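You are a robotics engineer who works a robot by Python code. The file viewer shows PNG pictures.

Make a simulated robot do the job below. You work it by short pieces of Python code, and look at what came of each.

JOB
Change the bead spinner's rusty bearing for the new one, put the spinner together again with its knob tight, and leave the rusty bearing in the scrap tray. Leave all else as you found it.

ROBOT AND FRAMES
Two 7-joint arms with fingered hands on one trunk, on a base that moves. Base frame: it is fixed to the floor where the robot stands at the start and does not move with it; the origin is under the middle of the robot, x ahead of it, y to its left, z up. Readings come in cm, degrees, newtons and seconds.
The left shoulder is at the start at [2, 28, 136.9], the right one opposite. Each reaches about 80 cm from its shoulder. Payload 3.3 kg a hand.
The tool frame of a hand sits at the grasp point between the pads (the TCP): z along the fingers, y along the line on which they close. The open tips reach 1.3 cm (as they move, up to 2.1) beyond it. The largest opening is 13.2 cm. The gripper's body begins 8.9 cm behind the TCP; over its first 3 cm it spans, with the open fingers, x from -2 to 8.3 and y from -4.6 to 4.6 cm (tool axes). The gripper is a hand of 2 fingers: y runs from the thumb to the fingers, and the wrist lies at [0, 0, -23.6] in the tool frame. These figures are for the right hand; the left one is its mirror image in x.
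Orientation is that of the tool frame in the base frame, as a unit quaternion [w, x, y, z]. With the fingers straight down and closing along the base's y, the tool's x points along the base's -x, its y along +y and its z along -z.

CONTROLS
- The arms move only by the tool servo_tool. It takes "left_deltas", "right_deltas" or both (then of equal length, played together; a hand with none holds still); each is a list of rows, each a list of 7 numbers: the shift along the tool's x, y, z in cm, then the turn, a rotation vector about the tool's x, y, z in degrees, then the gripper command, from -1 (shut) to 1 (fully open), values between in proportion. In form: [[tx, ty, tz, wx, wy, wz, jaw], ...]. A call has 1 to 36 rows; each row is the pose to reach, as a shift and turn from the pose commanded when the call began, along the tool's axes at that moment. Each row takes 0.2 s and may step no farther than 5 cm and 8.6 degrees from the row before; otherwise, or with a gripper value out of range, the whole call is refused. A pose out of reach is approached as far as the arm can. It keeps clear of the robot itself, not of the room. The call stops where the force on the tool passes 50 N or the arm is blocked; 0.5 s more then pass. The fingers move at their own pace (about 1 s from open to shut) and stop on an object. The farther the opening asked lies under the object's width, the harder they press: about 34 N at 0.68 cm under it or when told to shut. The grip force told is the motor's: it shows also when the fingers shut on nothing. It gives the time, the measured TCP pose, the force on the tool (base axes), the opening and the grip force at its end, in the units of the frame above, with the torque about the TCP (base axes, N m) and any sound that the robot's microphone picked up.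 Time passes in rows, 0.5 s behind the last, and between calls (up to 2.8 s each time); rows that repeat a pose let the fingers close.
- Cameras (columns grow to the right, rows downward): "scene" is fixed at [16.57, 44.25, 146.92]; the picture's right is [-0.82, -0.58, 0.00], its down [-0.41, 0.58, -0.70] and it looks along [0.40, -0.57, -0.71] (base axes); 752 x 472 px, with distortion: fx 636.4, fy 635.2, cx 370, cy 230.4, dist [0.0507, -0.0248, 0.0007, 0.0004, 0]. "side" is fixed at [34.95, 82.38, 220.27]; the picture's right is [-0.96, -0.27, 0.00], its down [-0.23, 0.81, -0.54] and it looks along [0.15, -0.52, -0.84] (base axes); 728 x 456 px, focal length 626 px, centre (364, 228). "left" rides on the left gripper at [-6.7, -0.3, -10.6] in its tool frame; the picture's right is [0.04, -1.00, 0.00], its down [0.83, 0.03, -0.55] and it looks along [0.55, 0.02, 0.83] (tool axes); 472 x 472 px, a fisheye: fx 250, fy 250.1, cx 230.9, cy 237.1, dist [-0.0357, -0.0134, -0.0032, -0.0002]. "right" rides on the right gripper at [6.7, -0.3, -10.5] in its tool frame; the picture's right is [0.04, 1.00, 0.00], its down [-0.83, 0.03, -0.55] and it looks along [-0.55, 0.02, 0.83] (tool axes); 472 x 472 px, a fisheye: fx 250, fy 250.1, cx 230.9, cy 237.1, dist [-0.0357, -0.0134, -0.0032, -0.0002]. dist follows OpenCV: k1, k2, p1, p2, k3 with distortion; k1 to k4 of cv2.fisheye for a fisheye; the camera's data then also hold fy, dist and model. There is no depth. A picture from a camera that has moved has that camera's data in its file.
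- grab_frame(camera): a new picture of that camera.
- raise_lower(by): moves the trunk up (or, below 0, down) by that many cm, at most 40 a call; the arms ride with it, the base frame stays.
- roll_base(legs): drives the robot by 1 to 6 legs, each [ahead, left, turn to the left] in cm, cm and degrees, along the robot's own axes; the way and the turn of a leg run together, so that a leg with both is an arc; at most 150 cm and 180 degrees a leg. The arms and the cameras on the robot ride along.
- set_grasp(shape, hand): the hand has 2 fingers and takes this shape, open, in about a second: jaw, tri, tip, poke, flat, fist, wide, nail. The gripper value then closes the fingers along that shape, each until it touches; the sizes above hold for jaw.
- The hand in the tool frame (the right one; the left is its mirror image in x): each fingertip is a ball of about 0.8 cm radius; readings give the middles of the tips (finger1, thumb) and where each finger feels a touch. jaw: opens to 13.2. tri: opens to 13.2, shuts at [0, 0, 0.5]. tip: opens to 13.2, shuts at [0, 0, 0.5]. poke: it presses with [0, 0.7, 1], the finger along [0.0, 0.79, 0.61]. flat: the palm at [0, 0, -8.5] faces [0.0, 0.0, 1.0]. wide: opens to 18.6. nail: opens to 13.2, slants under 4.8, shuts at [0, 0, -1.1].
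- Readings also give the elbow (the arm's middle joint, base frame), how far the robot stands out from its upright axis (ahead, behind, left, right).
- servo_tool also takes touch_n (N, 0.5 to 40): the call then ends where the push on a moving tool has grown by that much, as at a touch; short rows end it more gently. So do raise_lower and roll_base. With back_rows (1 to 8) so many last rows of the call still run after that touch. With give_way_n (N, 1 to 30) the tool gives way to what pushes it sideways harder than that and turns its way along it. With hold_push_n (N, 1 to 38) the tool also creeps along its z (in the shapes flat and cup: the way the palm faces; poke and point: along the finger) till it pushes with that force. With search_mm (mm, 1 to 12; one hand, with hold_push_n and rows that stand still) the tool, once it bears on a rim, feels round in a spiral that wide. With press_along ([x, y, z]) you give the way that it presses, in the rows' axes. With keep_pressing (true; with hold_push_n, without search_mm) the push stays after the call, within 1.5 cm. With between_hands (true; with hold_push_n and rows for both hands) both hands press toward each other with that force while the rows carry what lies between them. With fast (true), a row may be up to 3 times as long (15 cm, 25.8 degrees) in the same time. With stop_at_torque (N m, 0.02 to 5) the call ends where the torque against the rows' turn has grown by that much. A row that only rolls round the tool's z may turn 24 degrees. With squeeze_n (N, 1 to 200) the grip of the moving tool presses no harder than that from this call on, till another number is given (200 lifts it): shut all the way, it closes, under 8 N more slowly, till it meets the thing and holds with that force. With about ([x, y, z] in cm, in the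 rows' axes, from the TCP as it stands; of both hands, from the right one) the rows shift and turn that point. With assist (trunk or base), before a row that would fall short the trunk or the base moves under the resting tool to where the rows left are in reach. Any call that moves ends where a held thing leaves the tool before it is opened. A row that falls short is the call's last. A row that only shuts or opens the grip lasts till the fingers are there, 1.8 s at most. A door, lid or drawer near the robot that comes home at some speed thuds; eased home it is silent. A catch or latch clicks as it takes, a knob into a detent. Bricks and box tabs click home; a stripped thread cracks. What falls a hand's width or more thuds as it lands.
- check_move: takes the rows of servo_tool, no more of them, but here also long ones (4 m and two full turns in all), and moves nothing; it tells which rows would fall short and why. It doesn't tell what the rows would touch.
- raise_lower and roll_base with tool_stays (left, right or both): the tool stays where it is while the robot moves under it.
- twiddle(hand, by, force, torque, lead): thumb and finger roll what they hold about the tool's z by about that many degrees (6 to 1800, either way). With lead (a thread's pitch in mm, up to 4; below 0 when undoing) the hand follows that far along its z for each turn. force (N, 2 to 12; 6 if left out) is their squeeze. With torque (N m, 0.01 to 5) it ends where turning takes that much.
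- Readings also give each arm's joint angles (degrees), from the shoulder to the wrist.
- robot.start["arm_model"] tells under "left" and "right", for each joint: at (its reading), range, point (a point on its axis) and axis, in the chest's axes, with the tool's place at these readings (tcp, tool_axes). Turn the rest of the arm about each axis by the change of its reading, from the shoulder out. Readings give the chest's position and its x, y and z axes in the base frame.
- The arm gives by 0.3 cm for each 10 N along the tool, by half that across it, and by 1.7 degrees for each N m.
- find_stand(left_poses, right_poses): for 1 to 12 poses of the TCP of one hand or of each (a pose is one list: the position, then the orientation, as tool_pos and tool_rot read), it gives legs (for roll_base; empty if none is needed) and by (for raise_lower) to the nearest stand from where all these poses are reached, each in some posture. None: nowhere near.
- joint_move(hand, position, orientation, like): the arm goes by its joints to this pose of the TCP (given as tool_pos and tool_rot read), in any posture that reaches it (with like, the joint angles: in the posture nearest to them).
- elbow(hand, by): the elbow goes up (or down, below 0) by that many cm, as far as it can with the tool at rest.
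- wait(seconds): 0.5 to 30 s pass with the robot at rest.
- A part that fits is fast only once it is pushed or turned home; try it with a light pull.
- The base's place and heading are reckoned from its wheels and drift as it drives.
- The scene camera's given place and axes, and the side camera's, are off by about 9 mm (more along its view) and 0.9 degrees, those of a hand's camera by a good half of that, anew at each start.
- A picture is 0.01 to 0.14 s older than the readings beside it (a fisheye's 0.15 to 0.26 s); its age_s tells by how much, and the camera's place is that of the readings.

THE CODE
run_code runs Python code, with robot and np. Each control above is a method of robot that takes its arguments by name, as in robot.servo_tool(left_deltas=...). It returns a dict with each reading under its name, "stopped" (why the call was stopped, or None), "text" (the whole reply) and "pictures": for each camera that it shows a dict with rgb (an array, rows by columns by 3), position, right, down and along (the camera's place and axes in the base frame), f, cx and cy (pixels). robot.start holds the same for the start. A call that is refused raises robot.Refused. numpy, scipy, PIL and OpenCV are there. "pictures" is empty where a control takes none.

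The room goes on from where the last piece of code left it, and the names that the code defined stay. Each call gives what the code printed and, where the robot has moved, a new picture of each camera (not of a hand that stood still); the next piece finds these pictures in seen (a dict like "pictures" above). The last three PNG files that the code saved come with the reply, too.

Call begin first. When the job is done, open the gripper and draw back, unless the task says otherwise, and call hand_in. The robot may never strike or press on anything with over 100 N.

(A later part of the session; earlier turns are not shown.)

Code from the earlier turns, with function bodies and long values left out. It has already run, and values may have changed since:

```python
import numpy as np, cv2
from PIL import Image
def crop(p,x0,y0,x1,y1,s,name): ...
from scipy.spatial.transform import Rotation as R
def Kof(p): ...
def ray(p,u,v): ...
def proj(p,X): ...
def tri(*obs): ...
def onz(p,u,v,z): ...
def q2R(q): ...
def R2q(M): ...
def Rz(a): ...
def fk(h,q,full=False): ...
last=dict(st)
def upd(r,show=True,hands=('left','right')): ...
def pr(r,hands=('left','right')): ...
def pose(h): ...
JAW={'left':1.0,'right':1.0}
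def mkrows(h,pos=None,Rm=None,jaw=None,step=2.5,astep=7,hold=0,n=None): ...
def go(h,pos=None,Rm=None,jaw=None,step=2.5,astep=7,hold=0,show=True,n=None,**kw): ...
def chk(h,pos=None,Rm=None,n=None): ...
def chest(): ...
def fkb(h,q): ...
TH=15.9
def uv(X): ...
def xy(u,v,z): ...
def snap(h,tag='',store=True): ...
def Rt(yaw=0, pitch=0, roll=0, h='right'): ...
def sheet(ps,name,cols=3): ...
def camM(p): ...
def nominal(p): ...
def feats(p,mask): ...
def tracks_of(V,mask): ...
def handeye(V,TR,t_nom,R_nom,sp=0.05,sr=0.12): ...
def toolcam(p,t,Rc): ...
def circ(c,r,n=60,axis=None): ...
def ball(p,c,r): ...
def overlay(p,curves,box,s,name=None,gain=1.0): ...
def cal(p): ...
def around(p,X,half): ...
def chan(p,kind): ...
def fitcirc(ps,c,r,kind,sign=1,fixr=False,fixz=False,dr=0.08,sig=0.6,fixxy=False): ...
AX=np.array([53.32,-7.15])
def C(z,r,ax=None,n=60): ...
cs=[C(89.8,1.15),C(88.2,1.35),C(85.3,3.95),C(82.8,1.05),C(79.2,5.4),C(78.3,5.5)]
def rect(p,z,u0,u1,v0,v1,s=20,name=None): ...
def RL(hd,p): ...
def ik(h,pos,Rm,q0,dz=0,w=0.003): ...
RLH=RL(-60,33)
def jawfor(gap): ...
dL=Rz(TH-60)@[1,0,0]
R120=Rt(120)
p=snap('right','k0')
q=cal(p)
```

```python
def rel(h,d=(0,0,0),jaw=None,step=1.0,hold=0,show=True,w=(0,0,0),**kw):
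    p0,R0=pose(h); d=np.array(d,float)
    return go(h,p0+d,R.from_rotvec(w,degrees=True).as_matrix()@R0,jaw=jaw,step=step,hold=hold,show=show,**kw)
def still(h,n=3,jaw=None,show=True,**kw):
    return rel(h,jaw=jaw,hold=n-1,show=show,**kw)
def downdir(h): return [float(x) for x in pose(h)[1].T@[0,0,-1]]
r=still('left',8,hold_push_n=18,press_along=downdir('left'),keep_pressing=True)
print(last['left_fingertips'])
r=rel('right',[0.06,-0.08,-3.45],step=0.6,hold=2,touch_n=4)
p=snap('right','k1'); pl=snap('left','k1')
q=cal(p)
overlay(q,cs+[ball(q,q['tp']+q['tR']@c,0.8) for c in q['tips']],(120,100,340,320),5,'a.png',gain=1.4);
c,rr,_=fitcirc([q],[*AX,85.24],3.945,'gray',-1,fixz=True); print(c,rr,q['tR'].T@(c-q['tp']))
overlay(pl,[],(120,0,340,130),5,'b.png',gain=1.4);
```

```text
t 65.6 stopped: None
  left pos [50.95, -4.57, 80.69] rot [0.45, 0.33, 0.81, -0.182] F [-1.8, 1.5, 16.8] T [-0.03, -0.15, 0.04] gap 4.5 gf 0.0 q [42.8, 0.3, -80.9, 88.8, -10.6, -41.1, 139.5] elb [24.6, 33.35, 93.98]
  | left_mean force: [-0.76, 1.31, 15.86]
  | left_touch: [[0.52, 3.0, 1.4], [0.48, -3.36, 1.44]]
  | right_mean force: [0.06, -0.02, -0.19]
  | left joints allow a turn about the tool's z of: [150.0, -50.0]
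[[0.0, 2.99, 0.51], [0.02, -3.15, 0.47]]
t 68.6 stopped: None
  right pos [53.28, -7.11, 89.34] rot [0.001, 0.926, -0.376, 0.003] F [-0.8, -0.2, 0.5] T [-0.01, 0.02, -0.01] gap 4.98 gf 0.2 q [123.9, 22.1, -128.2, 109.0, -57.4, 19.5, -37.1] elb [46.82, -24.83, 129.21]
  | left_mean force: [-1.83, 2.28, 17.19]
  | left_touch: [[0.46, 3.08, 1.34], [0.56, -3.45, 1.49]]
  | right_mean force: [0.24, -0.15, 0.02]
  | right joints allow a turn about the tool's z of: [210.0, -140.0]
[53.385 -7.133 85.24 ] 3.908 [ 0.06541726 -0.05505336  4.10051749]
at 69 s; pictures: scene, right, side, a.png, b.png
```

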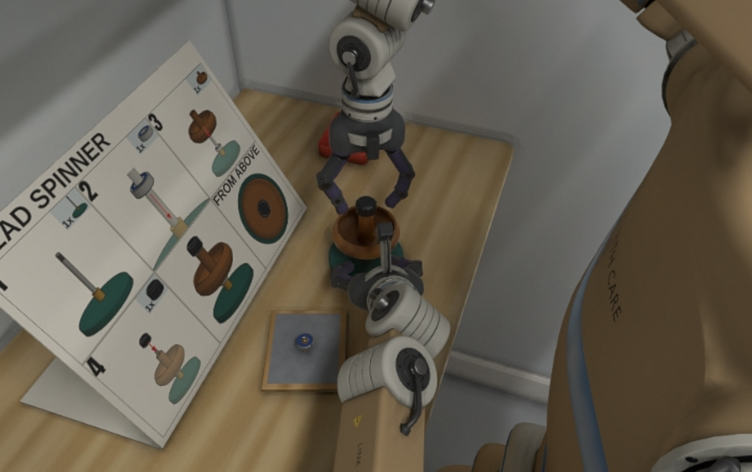

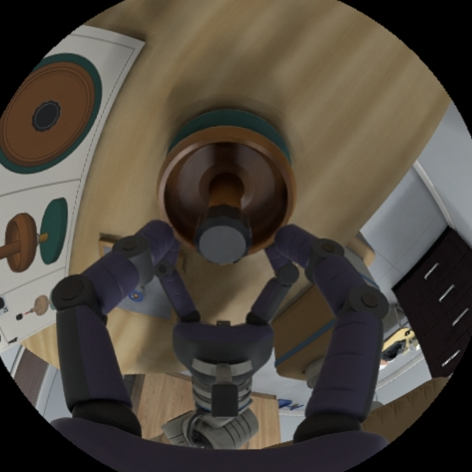

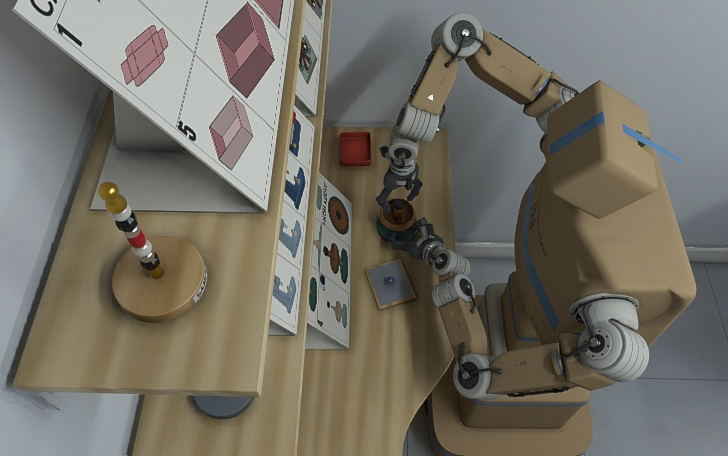

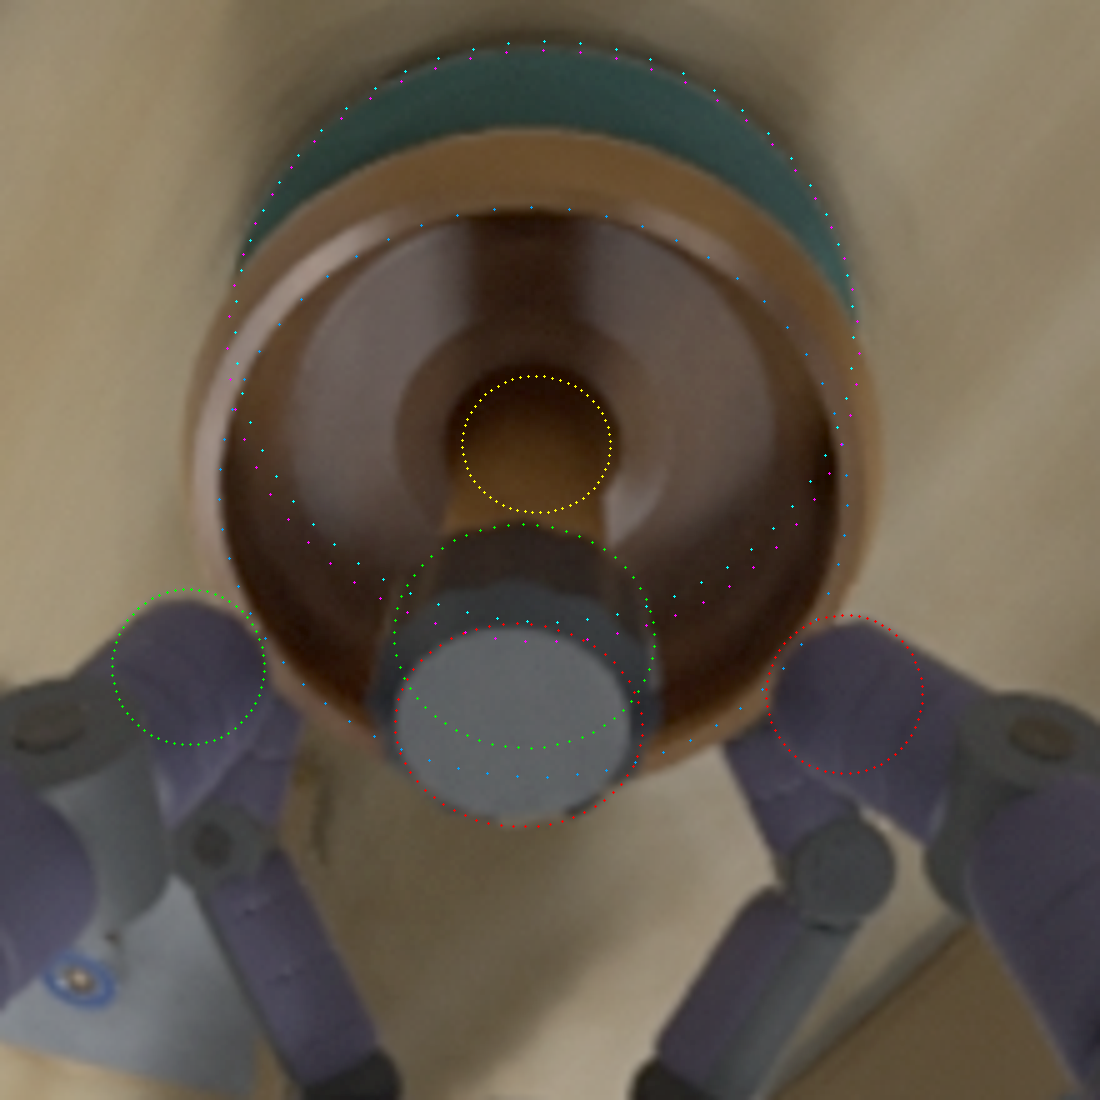

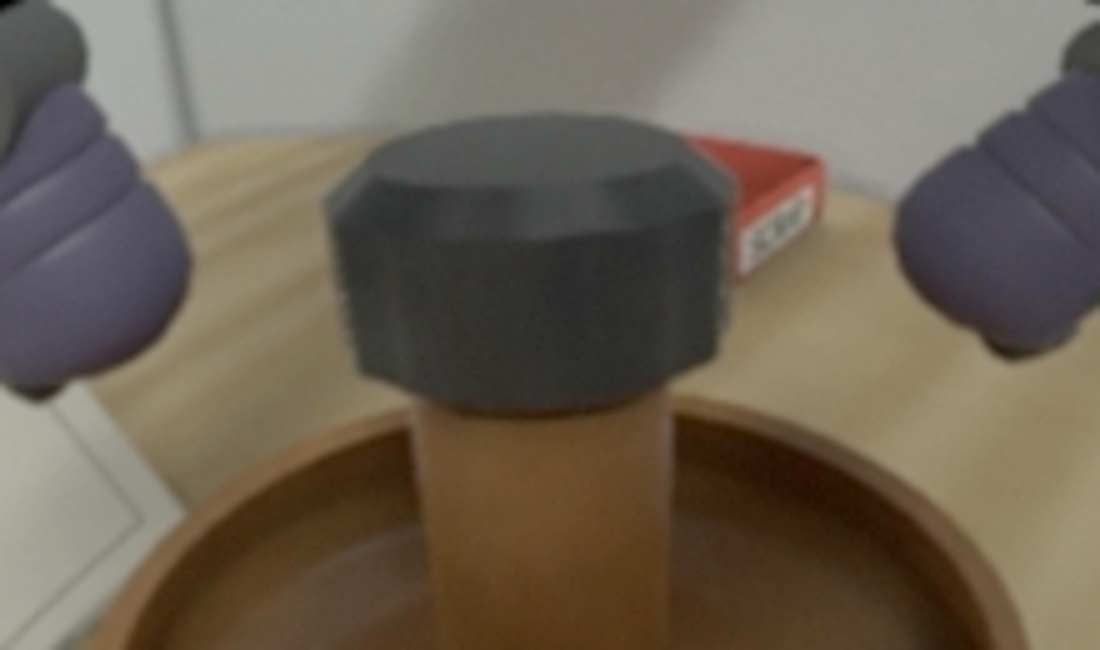

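```python
r=still('right',6,jaw=-1,squeeze_n=25)
print(last['right_fingertips'])
snap('left','k2'); snap('right','k2')
def roll(h,deg,dz=0,n=None,hold=2,show=False,**kw):
    n=n or int(max(1,np.ceil(abs(deg)/12)))
    rows=[[0,0,dz*(i+1)/n,0,0,deg*(i+1)/n,JAW[h]] for i in range(n)]; rows+=[rows[-1]]*hold
    return upd(robot.servo_tool(**{h+'_deltas':rows},**kw),show,(h,))
def yawof(h): 
    M=Rz(-TH)@pose(h)[1]; return round(float(np.degrees(np.arctan2(-M[1,0],-M[0,0]))),1)
for i in range(8):
    r=roll('right',-2.5,stop_at_torque=0.5)
    print(yawof('right'),r['stopped'],'F',r['right_mean force'] if 'right_mean force' in r else r['right_force'],'T',r['right_torque'],'gap',r['right_finger_gap'],'LF',r['left_force'],r['left_torque'],[l for l in r['text'].split('\n') if 'sound' in l or 'hear' in l])
    if abs(r['right_torque'][2])>0.6: break
pl=snap('left','k3'); overlay(pl,[],(120,0,340,130),5,'b.png',gain=1.4);
```

```text
t 71.0 stopped: None
  right pos [53.29, -7.28, 89.44] rot [0.0, 0.927, -0.376, 0.003] F [1.9, 2.1, -0.6] T [-0.01, 0.0, 0.03] gap 2.2 gf 25.0 q [123.8, 22.1, -128.2, 109.0, -57.4, 19.4, -37.1] elb [46.82, -24.83, 129.21]
  | left_mean force: [-1.65, 2.4, 17.1]
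  | left_touch: [[0.47, 3.06, 1.51], [0.47, -3.51, 1.36]]
  | right_mean force: [0.87, 0.88, 0.2]
  | right_touch: [[0.03, 1.38, 0.55], [-0.01, -1.42, 0.42]]
  | right joints allow a turn about the tool's z of: [210.0, -140.0]
[[-0.02, 1.79, 0.42], [0.02, -1.86, 0.5]]
121.9 None F [2.76, 2.45, -0.17] T [0.02, -0.03, -0.11] gap 2.2 LF [-1.6, 1.5, 17.3] [0.09, -0.26, -0.05] []
124.6 None F [0.97, 1.9, 0.15] T [-0.05, -0.01, -0.2] gap 2.2 LF [-0.9, 1.6, 16.5] [0.13, -0.3, -0.03] []
126.9 None F [2.33, 3.32, -0.02] T [0.03, -0.02, -0.2] gap 2.2 LF [-1.1, 0.7, 17.7] [0.08, -0.25, -0.04] []
129.3 None F [2.58, 3.89, -0.21] T [0.03, 0.0, -0.2] gap 2.2 LF [-1.5, 1.9, 17.3] [0.06, -0.22, -0.12] []
131.9 None F [1.44, 1.78, -0.22] T [-0.01, -0.01, -0.16] gap 2.2 LF [-1.3, 2.9, 18.7] [0.1, -0.29, -0.07] []
134.6 None F [2.54, 2.94, 0.26] T [0.04, -0.04, -0.18] gap 2.2 LF [-1.1, 2.6, 18.1] [0.11, -0.34, 0.03] []
137.0 None F [2.78, 3.69, -0.08] T [0.04, -0.05, -0.15] gap 2.2 LF [-1.7, 1.9, 18.4] [0.12, -0.31, 0.02] []
139.9 None F [2.63, 3.37, 0.17] T [0.01, 0.0, -0.13] gap 2.19 LF [-2.2, 1.8, 17.5] [0.03, -0.24, -0.07] []
at 77 s; pictures: scene, right, side, b.png
```

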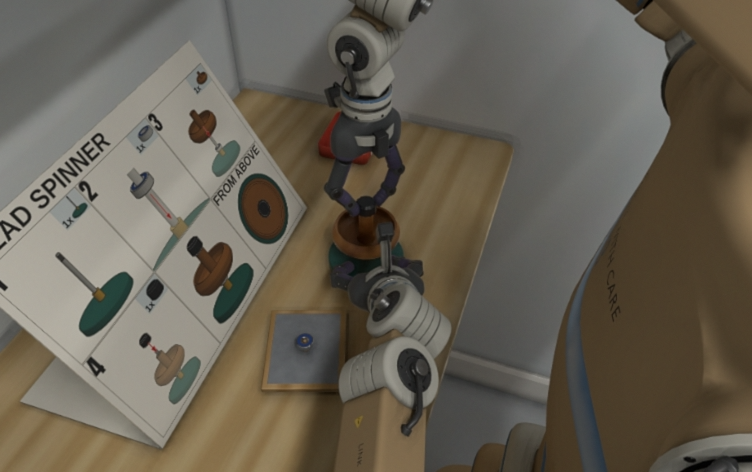

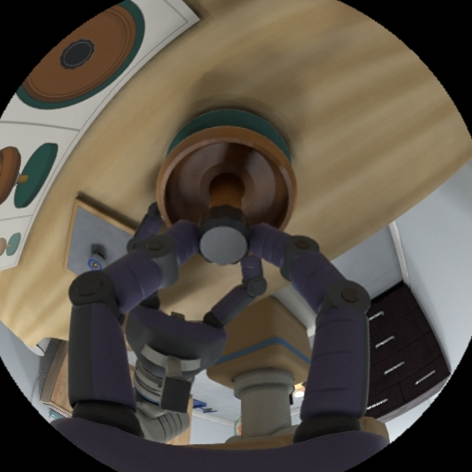

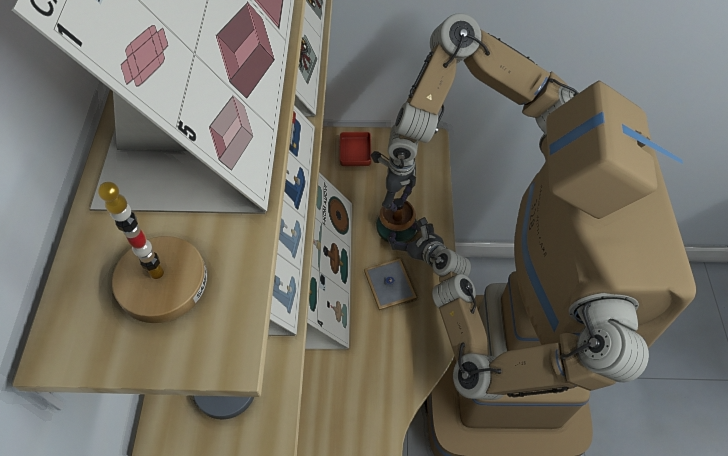

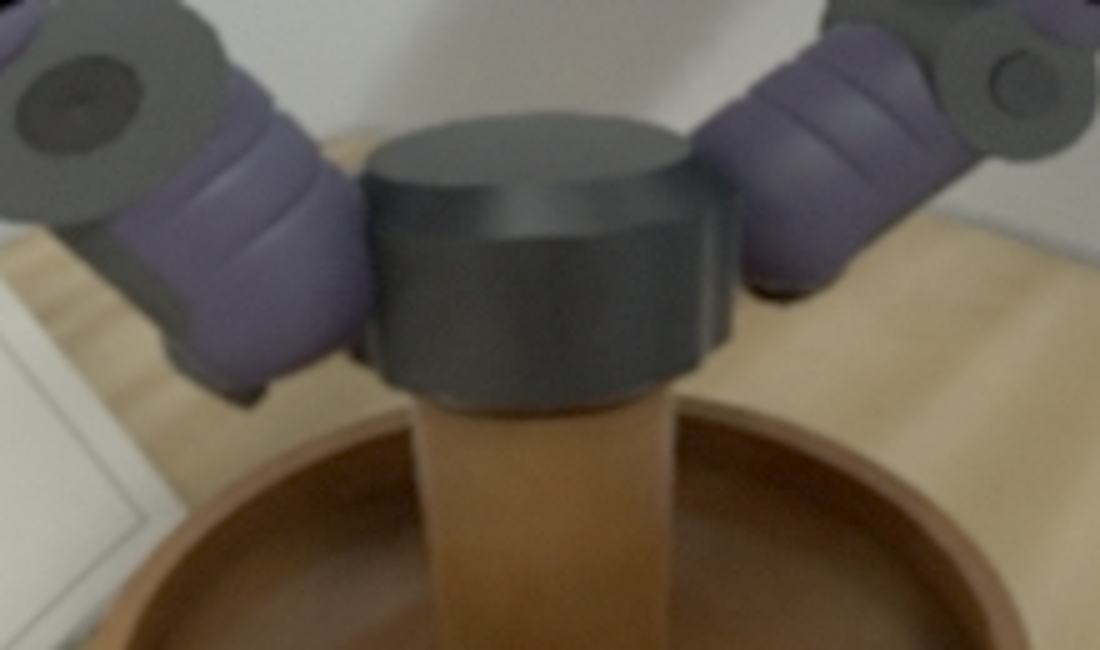

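```python
def info(r,h='right'):
    o='left' if h=='right' else 'right'
    ex=[l for l in r['text'].split('\n') if not l.startswith(('t:','left_','right_','trunk travel','robot x','stands out','chest ')) and 'joints allow' not in l]
    print('yaw',yawof(h),'pos',r[h+'_tool_pos'],'F',r.get(h+'_mean force',r[h+'_force']),'T',r[h+'_torque'],'gap',r[h+'_finger_gap'],'oF',r.get(o+'_mean force',r[o+'_force']),ex)
info(rel('right',[0.04,0.05,0],hold=2,show=False))
for i in range(6):
    r=roll('right',-8,dz=-0.002,stop_at_torque=0.4); info(r)
```

```text
yaw 139.9 pos [53.31, -7.29, 89.44] F [0.48, 2.04, -0.29] T [0.05, -0.01, -0.09] gap 2.2 oF [-1.79, 1.95, 18.77] []
yaw 147.9 pos [53.32, -7.29, 89.44] F [0.04, 1.46, 0.06] T [0.08, -0.01, -0.04] gap 2.2 oF [-1.87, 2.24, 18.58] []
yaw 155.7 pos [53.32, -7.29, 89.44] F [0.48, 1.83, 0.53] T [0.0, 0.01, -0.05] gap 2.2 oF [-2.29, 1.38, 18.18] []
yaw 164.0 pos [53.32, -7.29, 89.44] F [0.65, 1.41, 0.44] T [0.03, -0.01, -0.02] gap 2.2 oF [-2.44, 1.45, 18.82] []
yaw 172.0 pos [53.32, -7.29, 89.44] F [0.21, 1.57, 0.14] T [0.03, 0.0, 0.0] gap 2.2 oF [-2.59, 1.48, 18.25] []
yaw 179.6 pos [53.32, -7.29, 89.44] F [0.53, 1.55, 0.46] T [0.0, 0.0, -0.06] gap 2.2 oF [-1.9, 0.76, 17.93] []
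yaw -172.2 pos [53.32, -7.29, 89.45] F [-0.62, 1.7, 0.34] T [0.02, -0.04, -0.01] gap 2.2 oF [0.93, 2.36, 17.57] []
at 83 s; pictures: scene, right, side
```

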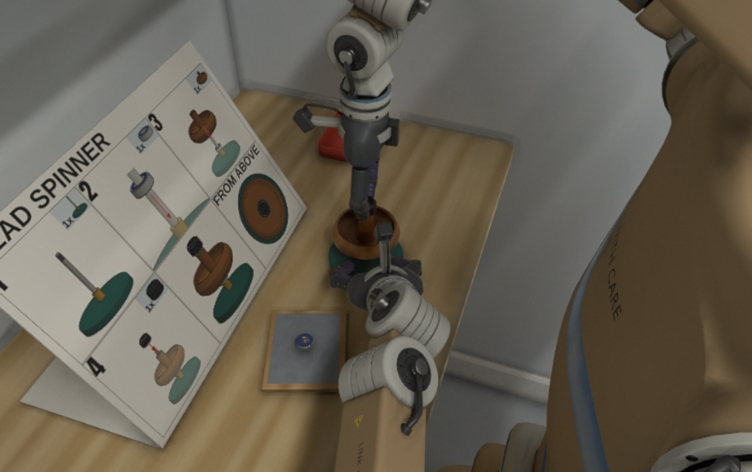

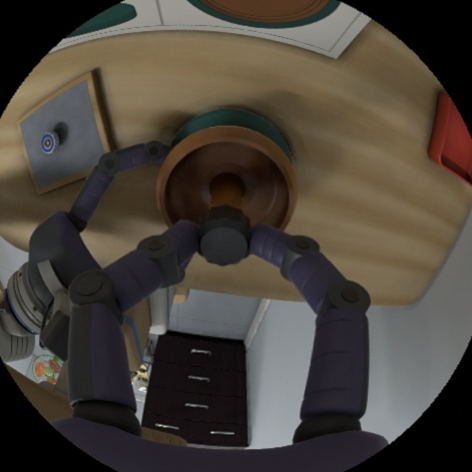

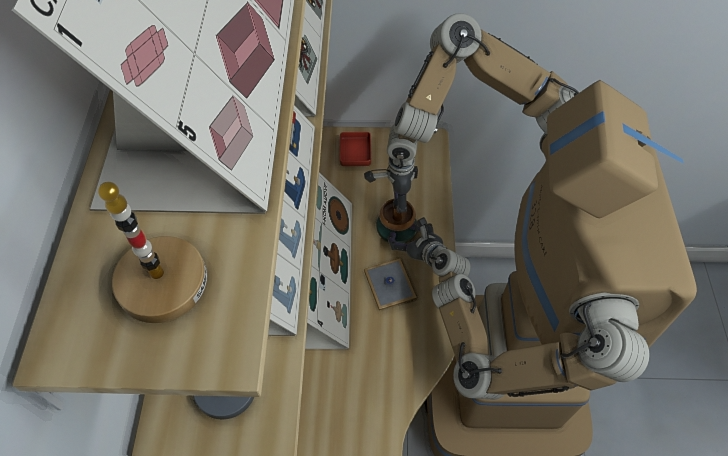

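```python
info(still('right',3,jaw=jawfor(3.4),show=False))
info(roll('right',68))
pl0=snap('left','k4')
r=upd(robot.twiddle(hand='right',by=-360,force=6,lead=-1.25),False); info(r)
print(last['right_fingertips'])
pl1=snap('left','k5')
Image.fromarray(np.hstack([overlay(p,[],(160,0,300,130),5,gain=1.4) for p in(pl0,pl1)])).save('b.png')
```

```text
yaw -172.2 pos [53.4, -7.19, 89.25] F [0.04, 0.52, 0.37] T [0.0, 0.0, -0.01] gap 3.38 oF [0.73, 2.54, 17.82] []
yaw 119.8 pos [53.4, -7.23, 89.49] F [-0.3, 0.03, 0.07] T [0.01, -0.01, -0.02] gap 3.38 oF [0.53, 2.86, 18.58] []
yaw 120.2 pos [53.49, -7.23, 89.49] F [0.47, -0.25, 0.06] T [0.01, 0.06, 0.01] gap 3.3 oF [0.48, 2.42, 18.68] ['fingers rolled: -360.0', 'strokes: 4']
[[-0.04, 2.38, 0.6], [0.03, -2.38, 0.54]]
at 121 s; pictures: scene, right, side, b.png
```

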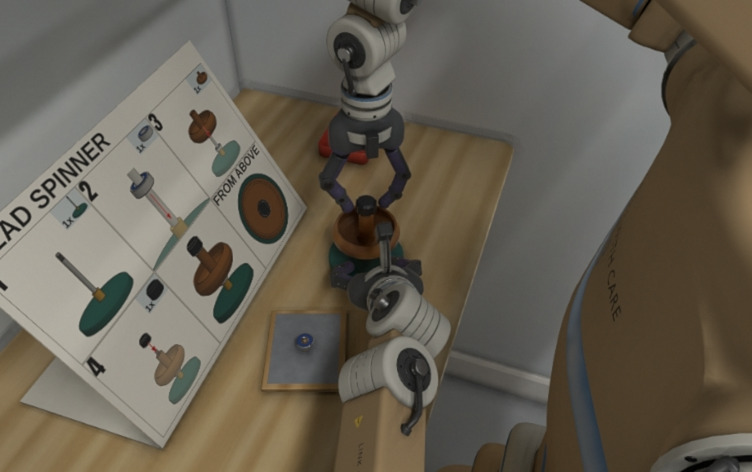

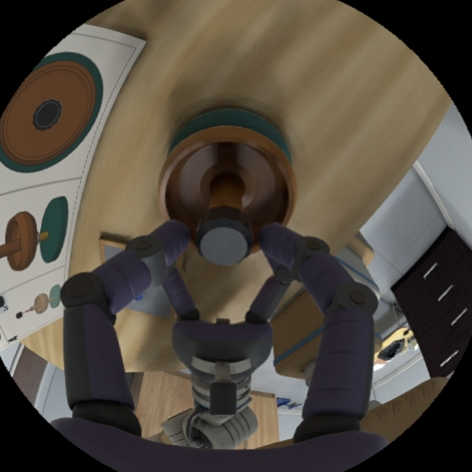

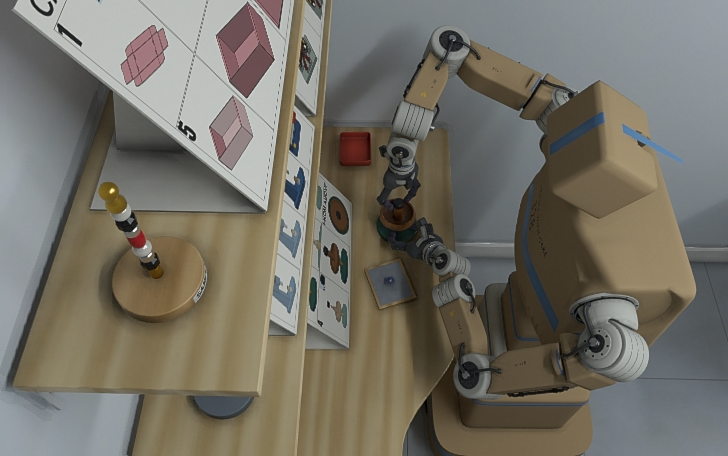

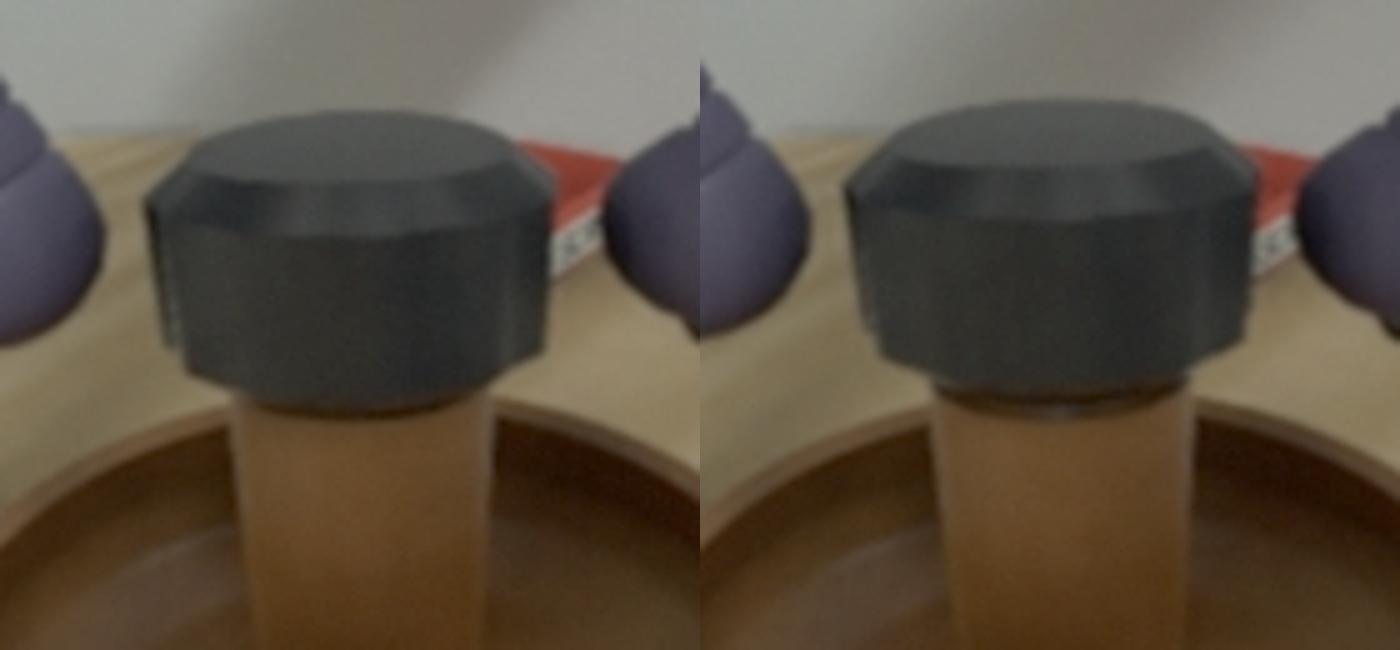

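```python
print(uv(last['right_elbow']),last['right_joint angles'])
ims=[]
for i in range(2):
    r=upd(robot.twiddle(hand='right',by=-360,force=6,lead=-1.25),False); info(r)
    print(uv(last['right_elbow']),last['right_joint angles'],last['right_grasp_force'])
    ims.append(overlay(snap('left','k6%d'%i),[],(160,0,300,130),5,gain=1.4))
    if r['right_finger_gap']<3.0 or uv(last['right_elbow'])[1]<-47: break
Image.fromarray(np.hstack(ims)).save('b.png')
```

```text
[ 39.61 -39.49 122.91] [108.5, 28.5, -103.5, 105.5, -80.6, 12.1, -43.8]
yaw 120.4 pos [53.45, -7.22, 89.59] F [-0.18, 0.63, -0.25] T [0.0, 0.01, -0.02] gap 3.3 oF [0.24, 2.8, 18.13] ['fingers rolled: -360.0', 'strokes: 4']
[ 39.57 -39.38 123.1 ] [108.5, 28.8, -103.7, 105.6, -80.2, 12.1, -44.2] 0.1
yaw 120.9 pos [53.54, -7.25, 90.22] F [-0.9, 1.0, -0.3] T [0.01, -0.03, 0.01] gap 2.33 oF [-0.1, 2.9, 19.3] ['fingers rolled: -360.0', 'strokes: 4', 'stopped: it has come off its thread and is still held']
[ 39.47 -38.85 124.8 ] [113.6, 27.6, -109.4, 106.1, -75.7, 15.7, -43.6] 6.3
at 187 s; pictures: scene, right, side, b.png
```

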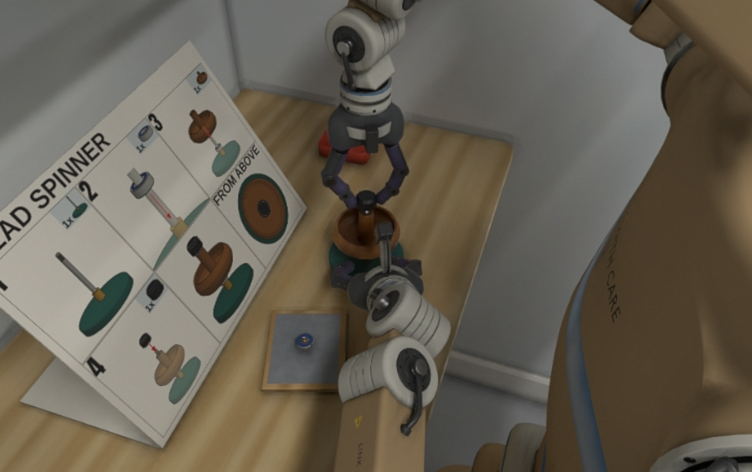

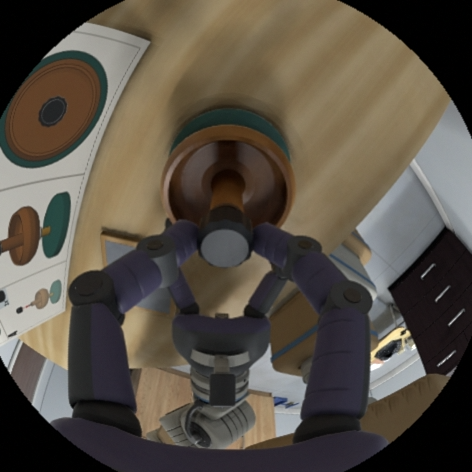

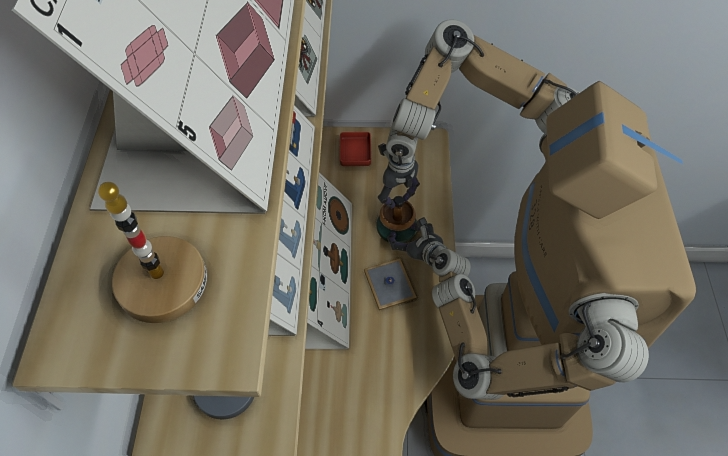

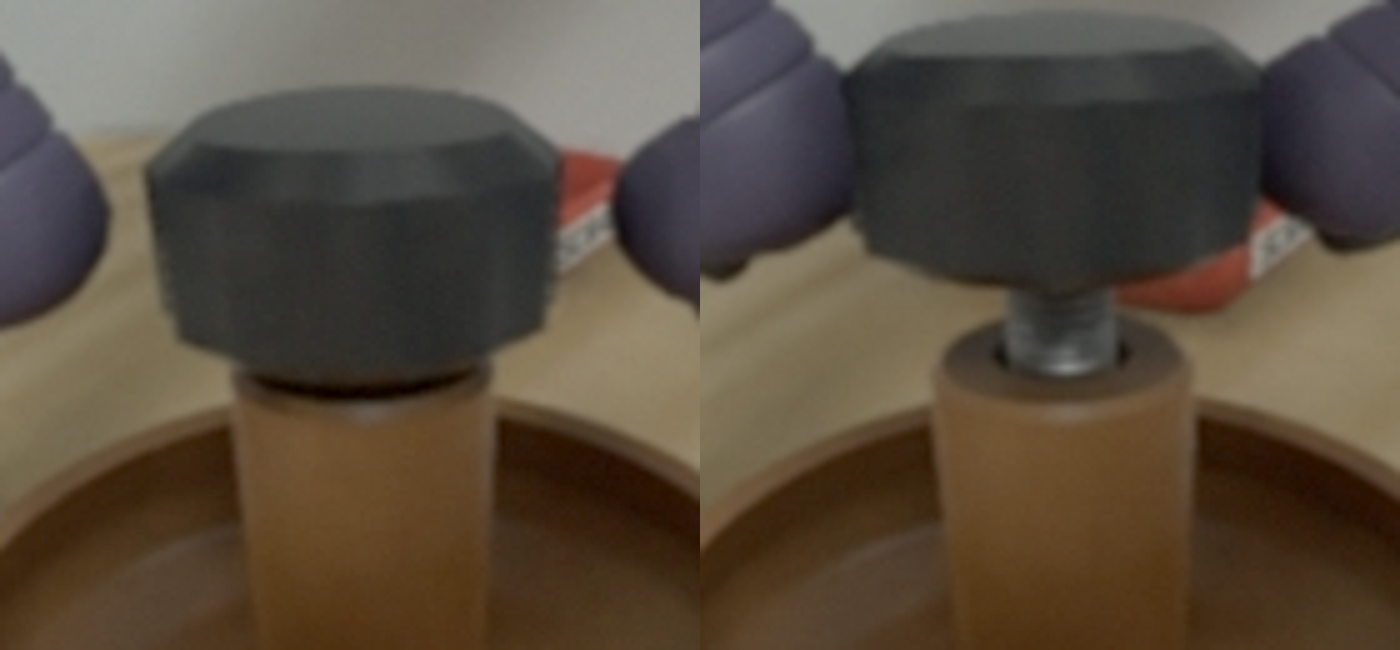

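```python
JAW['right']=-1
info(still('right',3,squeeze_n=14,show=False))
print(last['right_fingertips'],last['right_grasp_force'])
pk=cal(snap('right','knobheld'))
info(rel('right',[0,0,1.2],step=0.3,hold=1,show=False,touch_n=5))
pl=snap('left','k7')
info(rel('right',[0,0,2.5],step=0.6,hold=2,show=False,touch_n=5))
pl2=snap('left','k8'); q=cal(snap('right','k8'))
Image.fromarray(np.hstack([overlay(p,[],(160,0,300,130),5,gain=1.4) for p in(pl,pl2)])).save('b.png')
overlay(q,[],(150,120,310,280),6,'a.png',gain=1.4);
```

```text
yaw 120.9 pos [53.53, -7.25, 90.21] F [-0.08, 0.17, -0.25] T [0.0, 0.04, 0.0] gap 2.2 oF [0.38, 2.24, 18.84] []
[[0.0, 1.9, 0.47], [0.02, -1.97, 0.52]] 14.4
yaw 120.9 pos [53.27, -7.13, 91.35] F [0.0, 0.0, 0.2] T [0.01, 0.01, 0.01] gap 2.2 oF [0.6, 2.7, 18.6] []
yaw 120.9 pos [53.35, -7.23, 93.87] F [-0.27, 0.37, 0.22] T [0.02, -0.02, -0.02] gap 2.2 oF [0.58, 1.82, 18.4] []
at 191 s; pictures: scene, right, side, b.png, a.png
```

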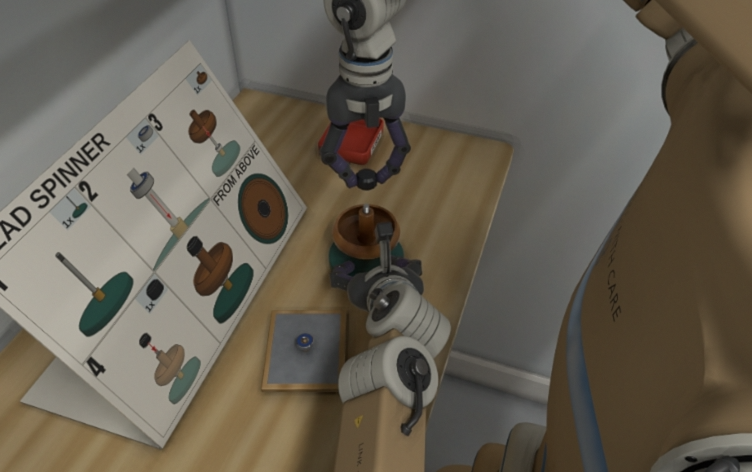

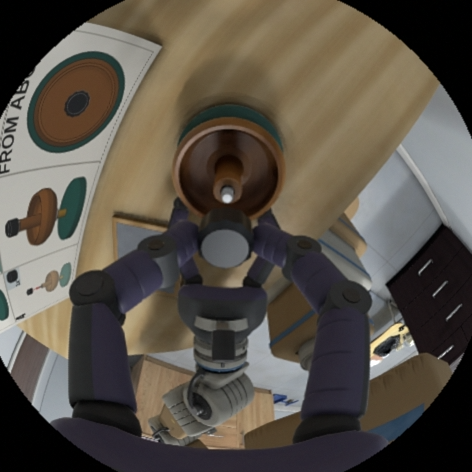

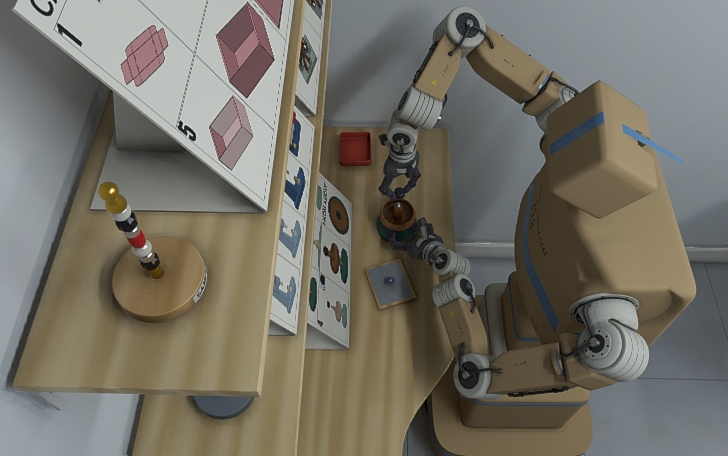

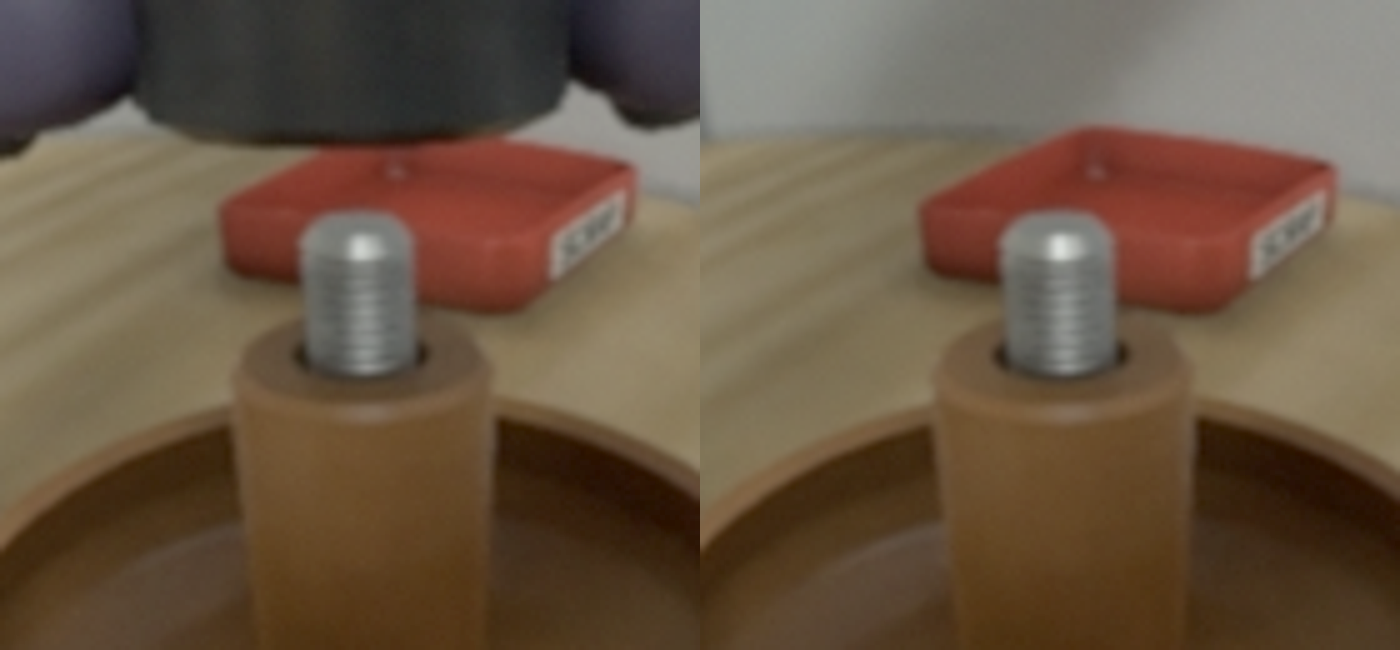

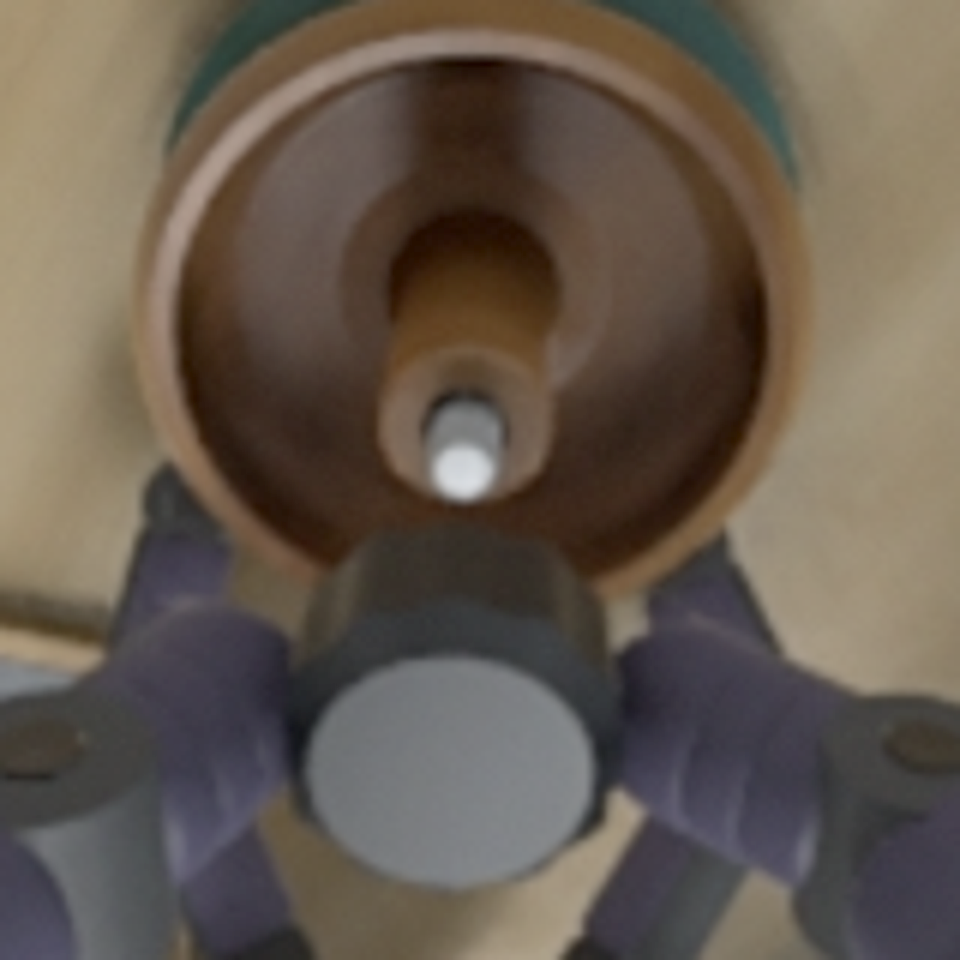

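```python
def elb(): return uv(last['right_elbow']).round(1)
KP=xy(55.5,-35.5,0)[:2]
info(go('right',xy(52,-29,93),R120,step=1.5,show=False)); print(elb())
info(go('right',[*KP,90],R120,step=1.5,show=False)); print(elb())
assert elb()[1]>-49
info(go('right',[*KP,82],R120,step=1.5,hold=2,show=False)); print(elb(),last['right_joint angles'])
snap('right','k9')
r=rel('right',[0,0,-3],step=0.15,touch_n=2.5); 
print(last['right_fingertips'])
```

```text
yaw 119.9 pos [58.01, -13.84, 93.19] F [0.4, 0.5, -0.6] T [-0.05, 0.03, -0.02] gap 2.2 oF [0.7, 2.9, 19.7] []
[ 36.2 -42.2 127.8]
yaw 120.2 pos [63.01, -18.64, 89.81] F [-0.4, 0.3, -0.1] T [0.0, 0.01, -0.01] gap 2.2 oF [-0.2, 3.5, 19.5] []
[ 36.9 -42.9 125.7]
yaw 119.9 pos [63.24, -18.96, 82.01] F [-0.05, 0.0, -0.14] T [0.03, 0.03, -0.01] gap 2.2 oF [0.09, 1.94, 16.84] []
[ 37.8 -43.8 120.2] [105.4, 37.2, -124.2, 82.2, -65.2, 13.9, -75.1]
t 201.3 stopped: stopped in row 20 (right hand): the force on the tool changed by as much as was asked; the commanded pose now lies on the row's line, as far along as the tool got
  right pos [62.98, -18.85, 79.52] rot [-0.003, 0.927, -0.376, -0.002] F [-0.9, 0.5, 0.4] T [0.0, 0.0, 0.0] gap 2.25 gf 13.9 q [101.6, 36.6, -124.4, 80.4, -62.4, 12.1, -75.4] elb [48.93, -31.38, 118.22]
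  | left_touch: [[0.53, 2.88, 1.41], [0.5, -3.08, 1.33]]
  | right_touch: [[0.04, 1.43, 0.56], [-0.01, -1.34, 0.51]]
  | right joints allow a turn about the tool's z of: [260.0, -100.0]
  | stopped in row 20 (right hand): the force on the tool changed by as much as was asked; the commanded pose now lies on the row's line, as far along as the tool got
[[0.0, 1.9, 0.47], [0.02, -1.97, 0.52]]
at 201 s; pictures: scene, right, side
```

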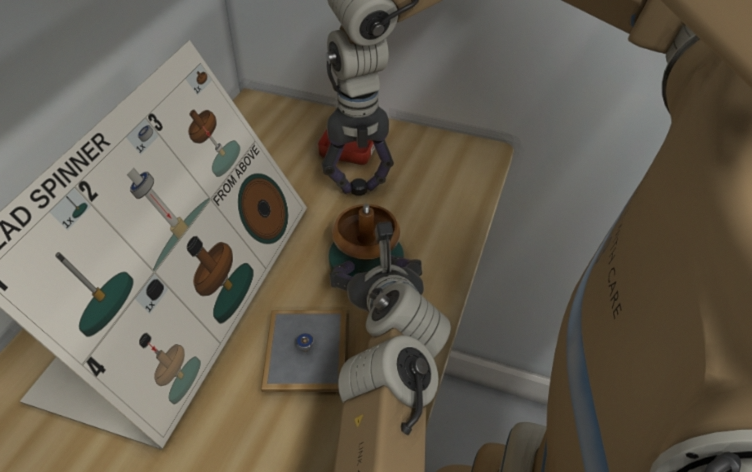

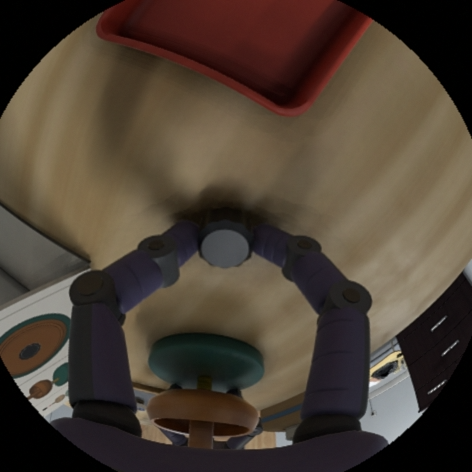

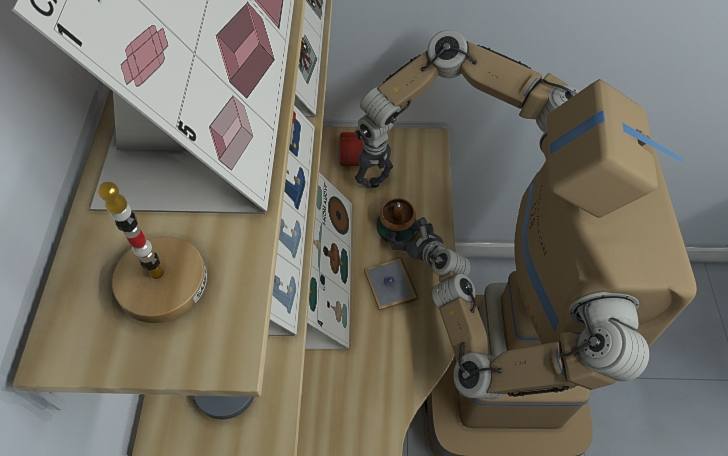

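```python
KPOSE=pose('right')
pk1=cal(snap('right','knobdown_held'))
info(still('right',4,jaw=jawfor(4.2),show=False))
pk2=cal(snap('right','knobdown'))
info(rel('right',[0,0,4],step=1,hold=2,show=False))
pk3=cal(snap('right','knobdown_up'))
info(rel('right',[0,0,10],step=2.5,show=False))
info(go('right',[53.4,-7.2,93],R120,step=2,hold=3,show=False))
q=cal(snap('right','s0'))
Image.fromarray(np.hstack([overlay(p,[],(165,160,285,290),4,gain=1.4) for p in(pk1,pk2,pk3)])).save('b.png')
cs2=[C(89.15,0.27),C(88.05,1.0),C(85.24,3.93),C(78.3,5.45)]
overlay(q,cs2,(150,100,310,260),6,'a.png',gain=1.4);
c,rr,_=fitcirc([q],[*AX,85.24],3.945,'gray',-1,fixz=True); print(c,rr,q['tR'].T@(c-q['tp']))
```

```text
yaw 119.9 pos [62.98, -18.85, 79.54] F [0.08, 0.28, 0.01] T [0.01, -0.02, 0.0] gap 4.13 oF [-0.54, 2.34, 18.31] []
yaw 119.9 pos [63.25, -18.8, 83.48] F [-0.04, -0.07, 0.0] T [0.01, 0.01, 0.02] gap 4.13 oF [-0.62, 2.76, 18.35] []
yaw 120.2 pos [63.29, -18.73, 93.38] F [0.5, -0.3, 0.7] T [0.01, 0.03, 0.01] gap 4.13 oF [-1.1, 1.7, 18.2] []
yaw 120.2 pos [53.47, -7.21, 93.14] F [-0.18, 0.39, -0.05] T [0.01, -0.03, 0.02] gap 4.13 oF [0.11, 1.6, 17.71] []
[53.408 -7.246 85.24 ] 3.934 [0.01840193 0.03654526 7.90021935]
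at 208 s; pictures: scene, right, side, b.png, a.png
```

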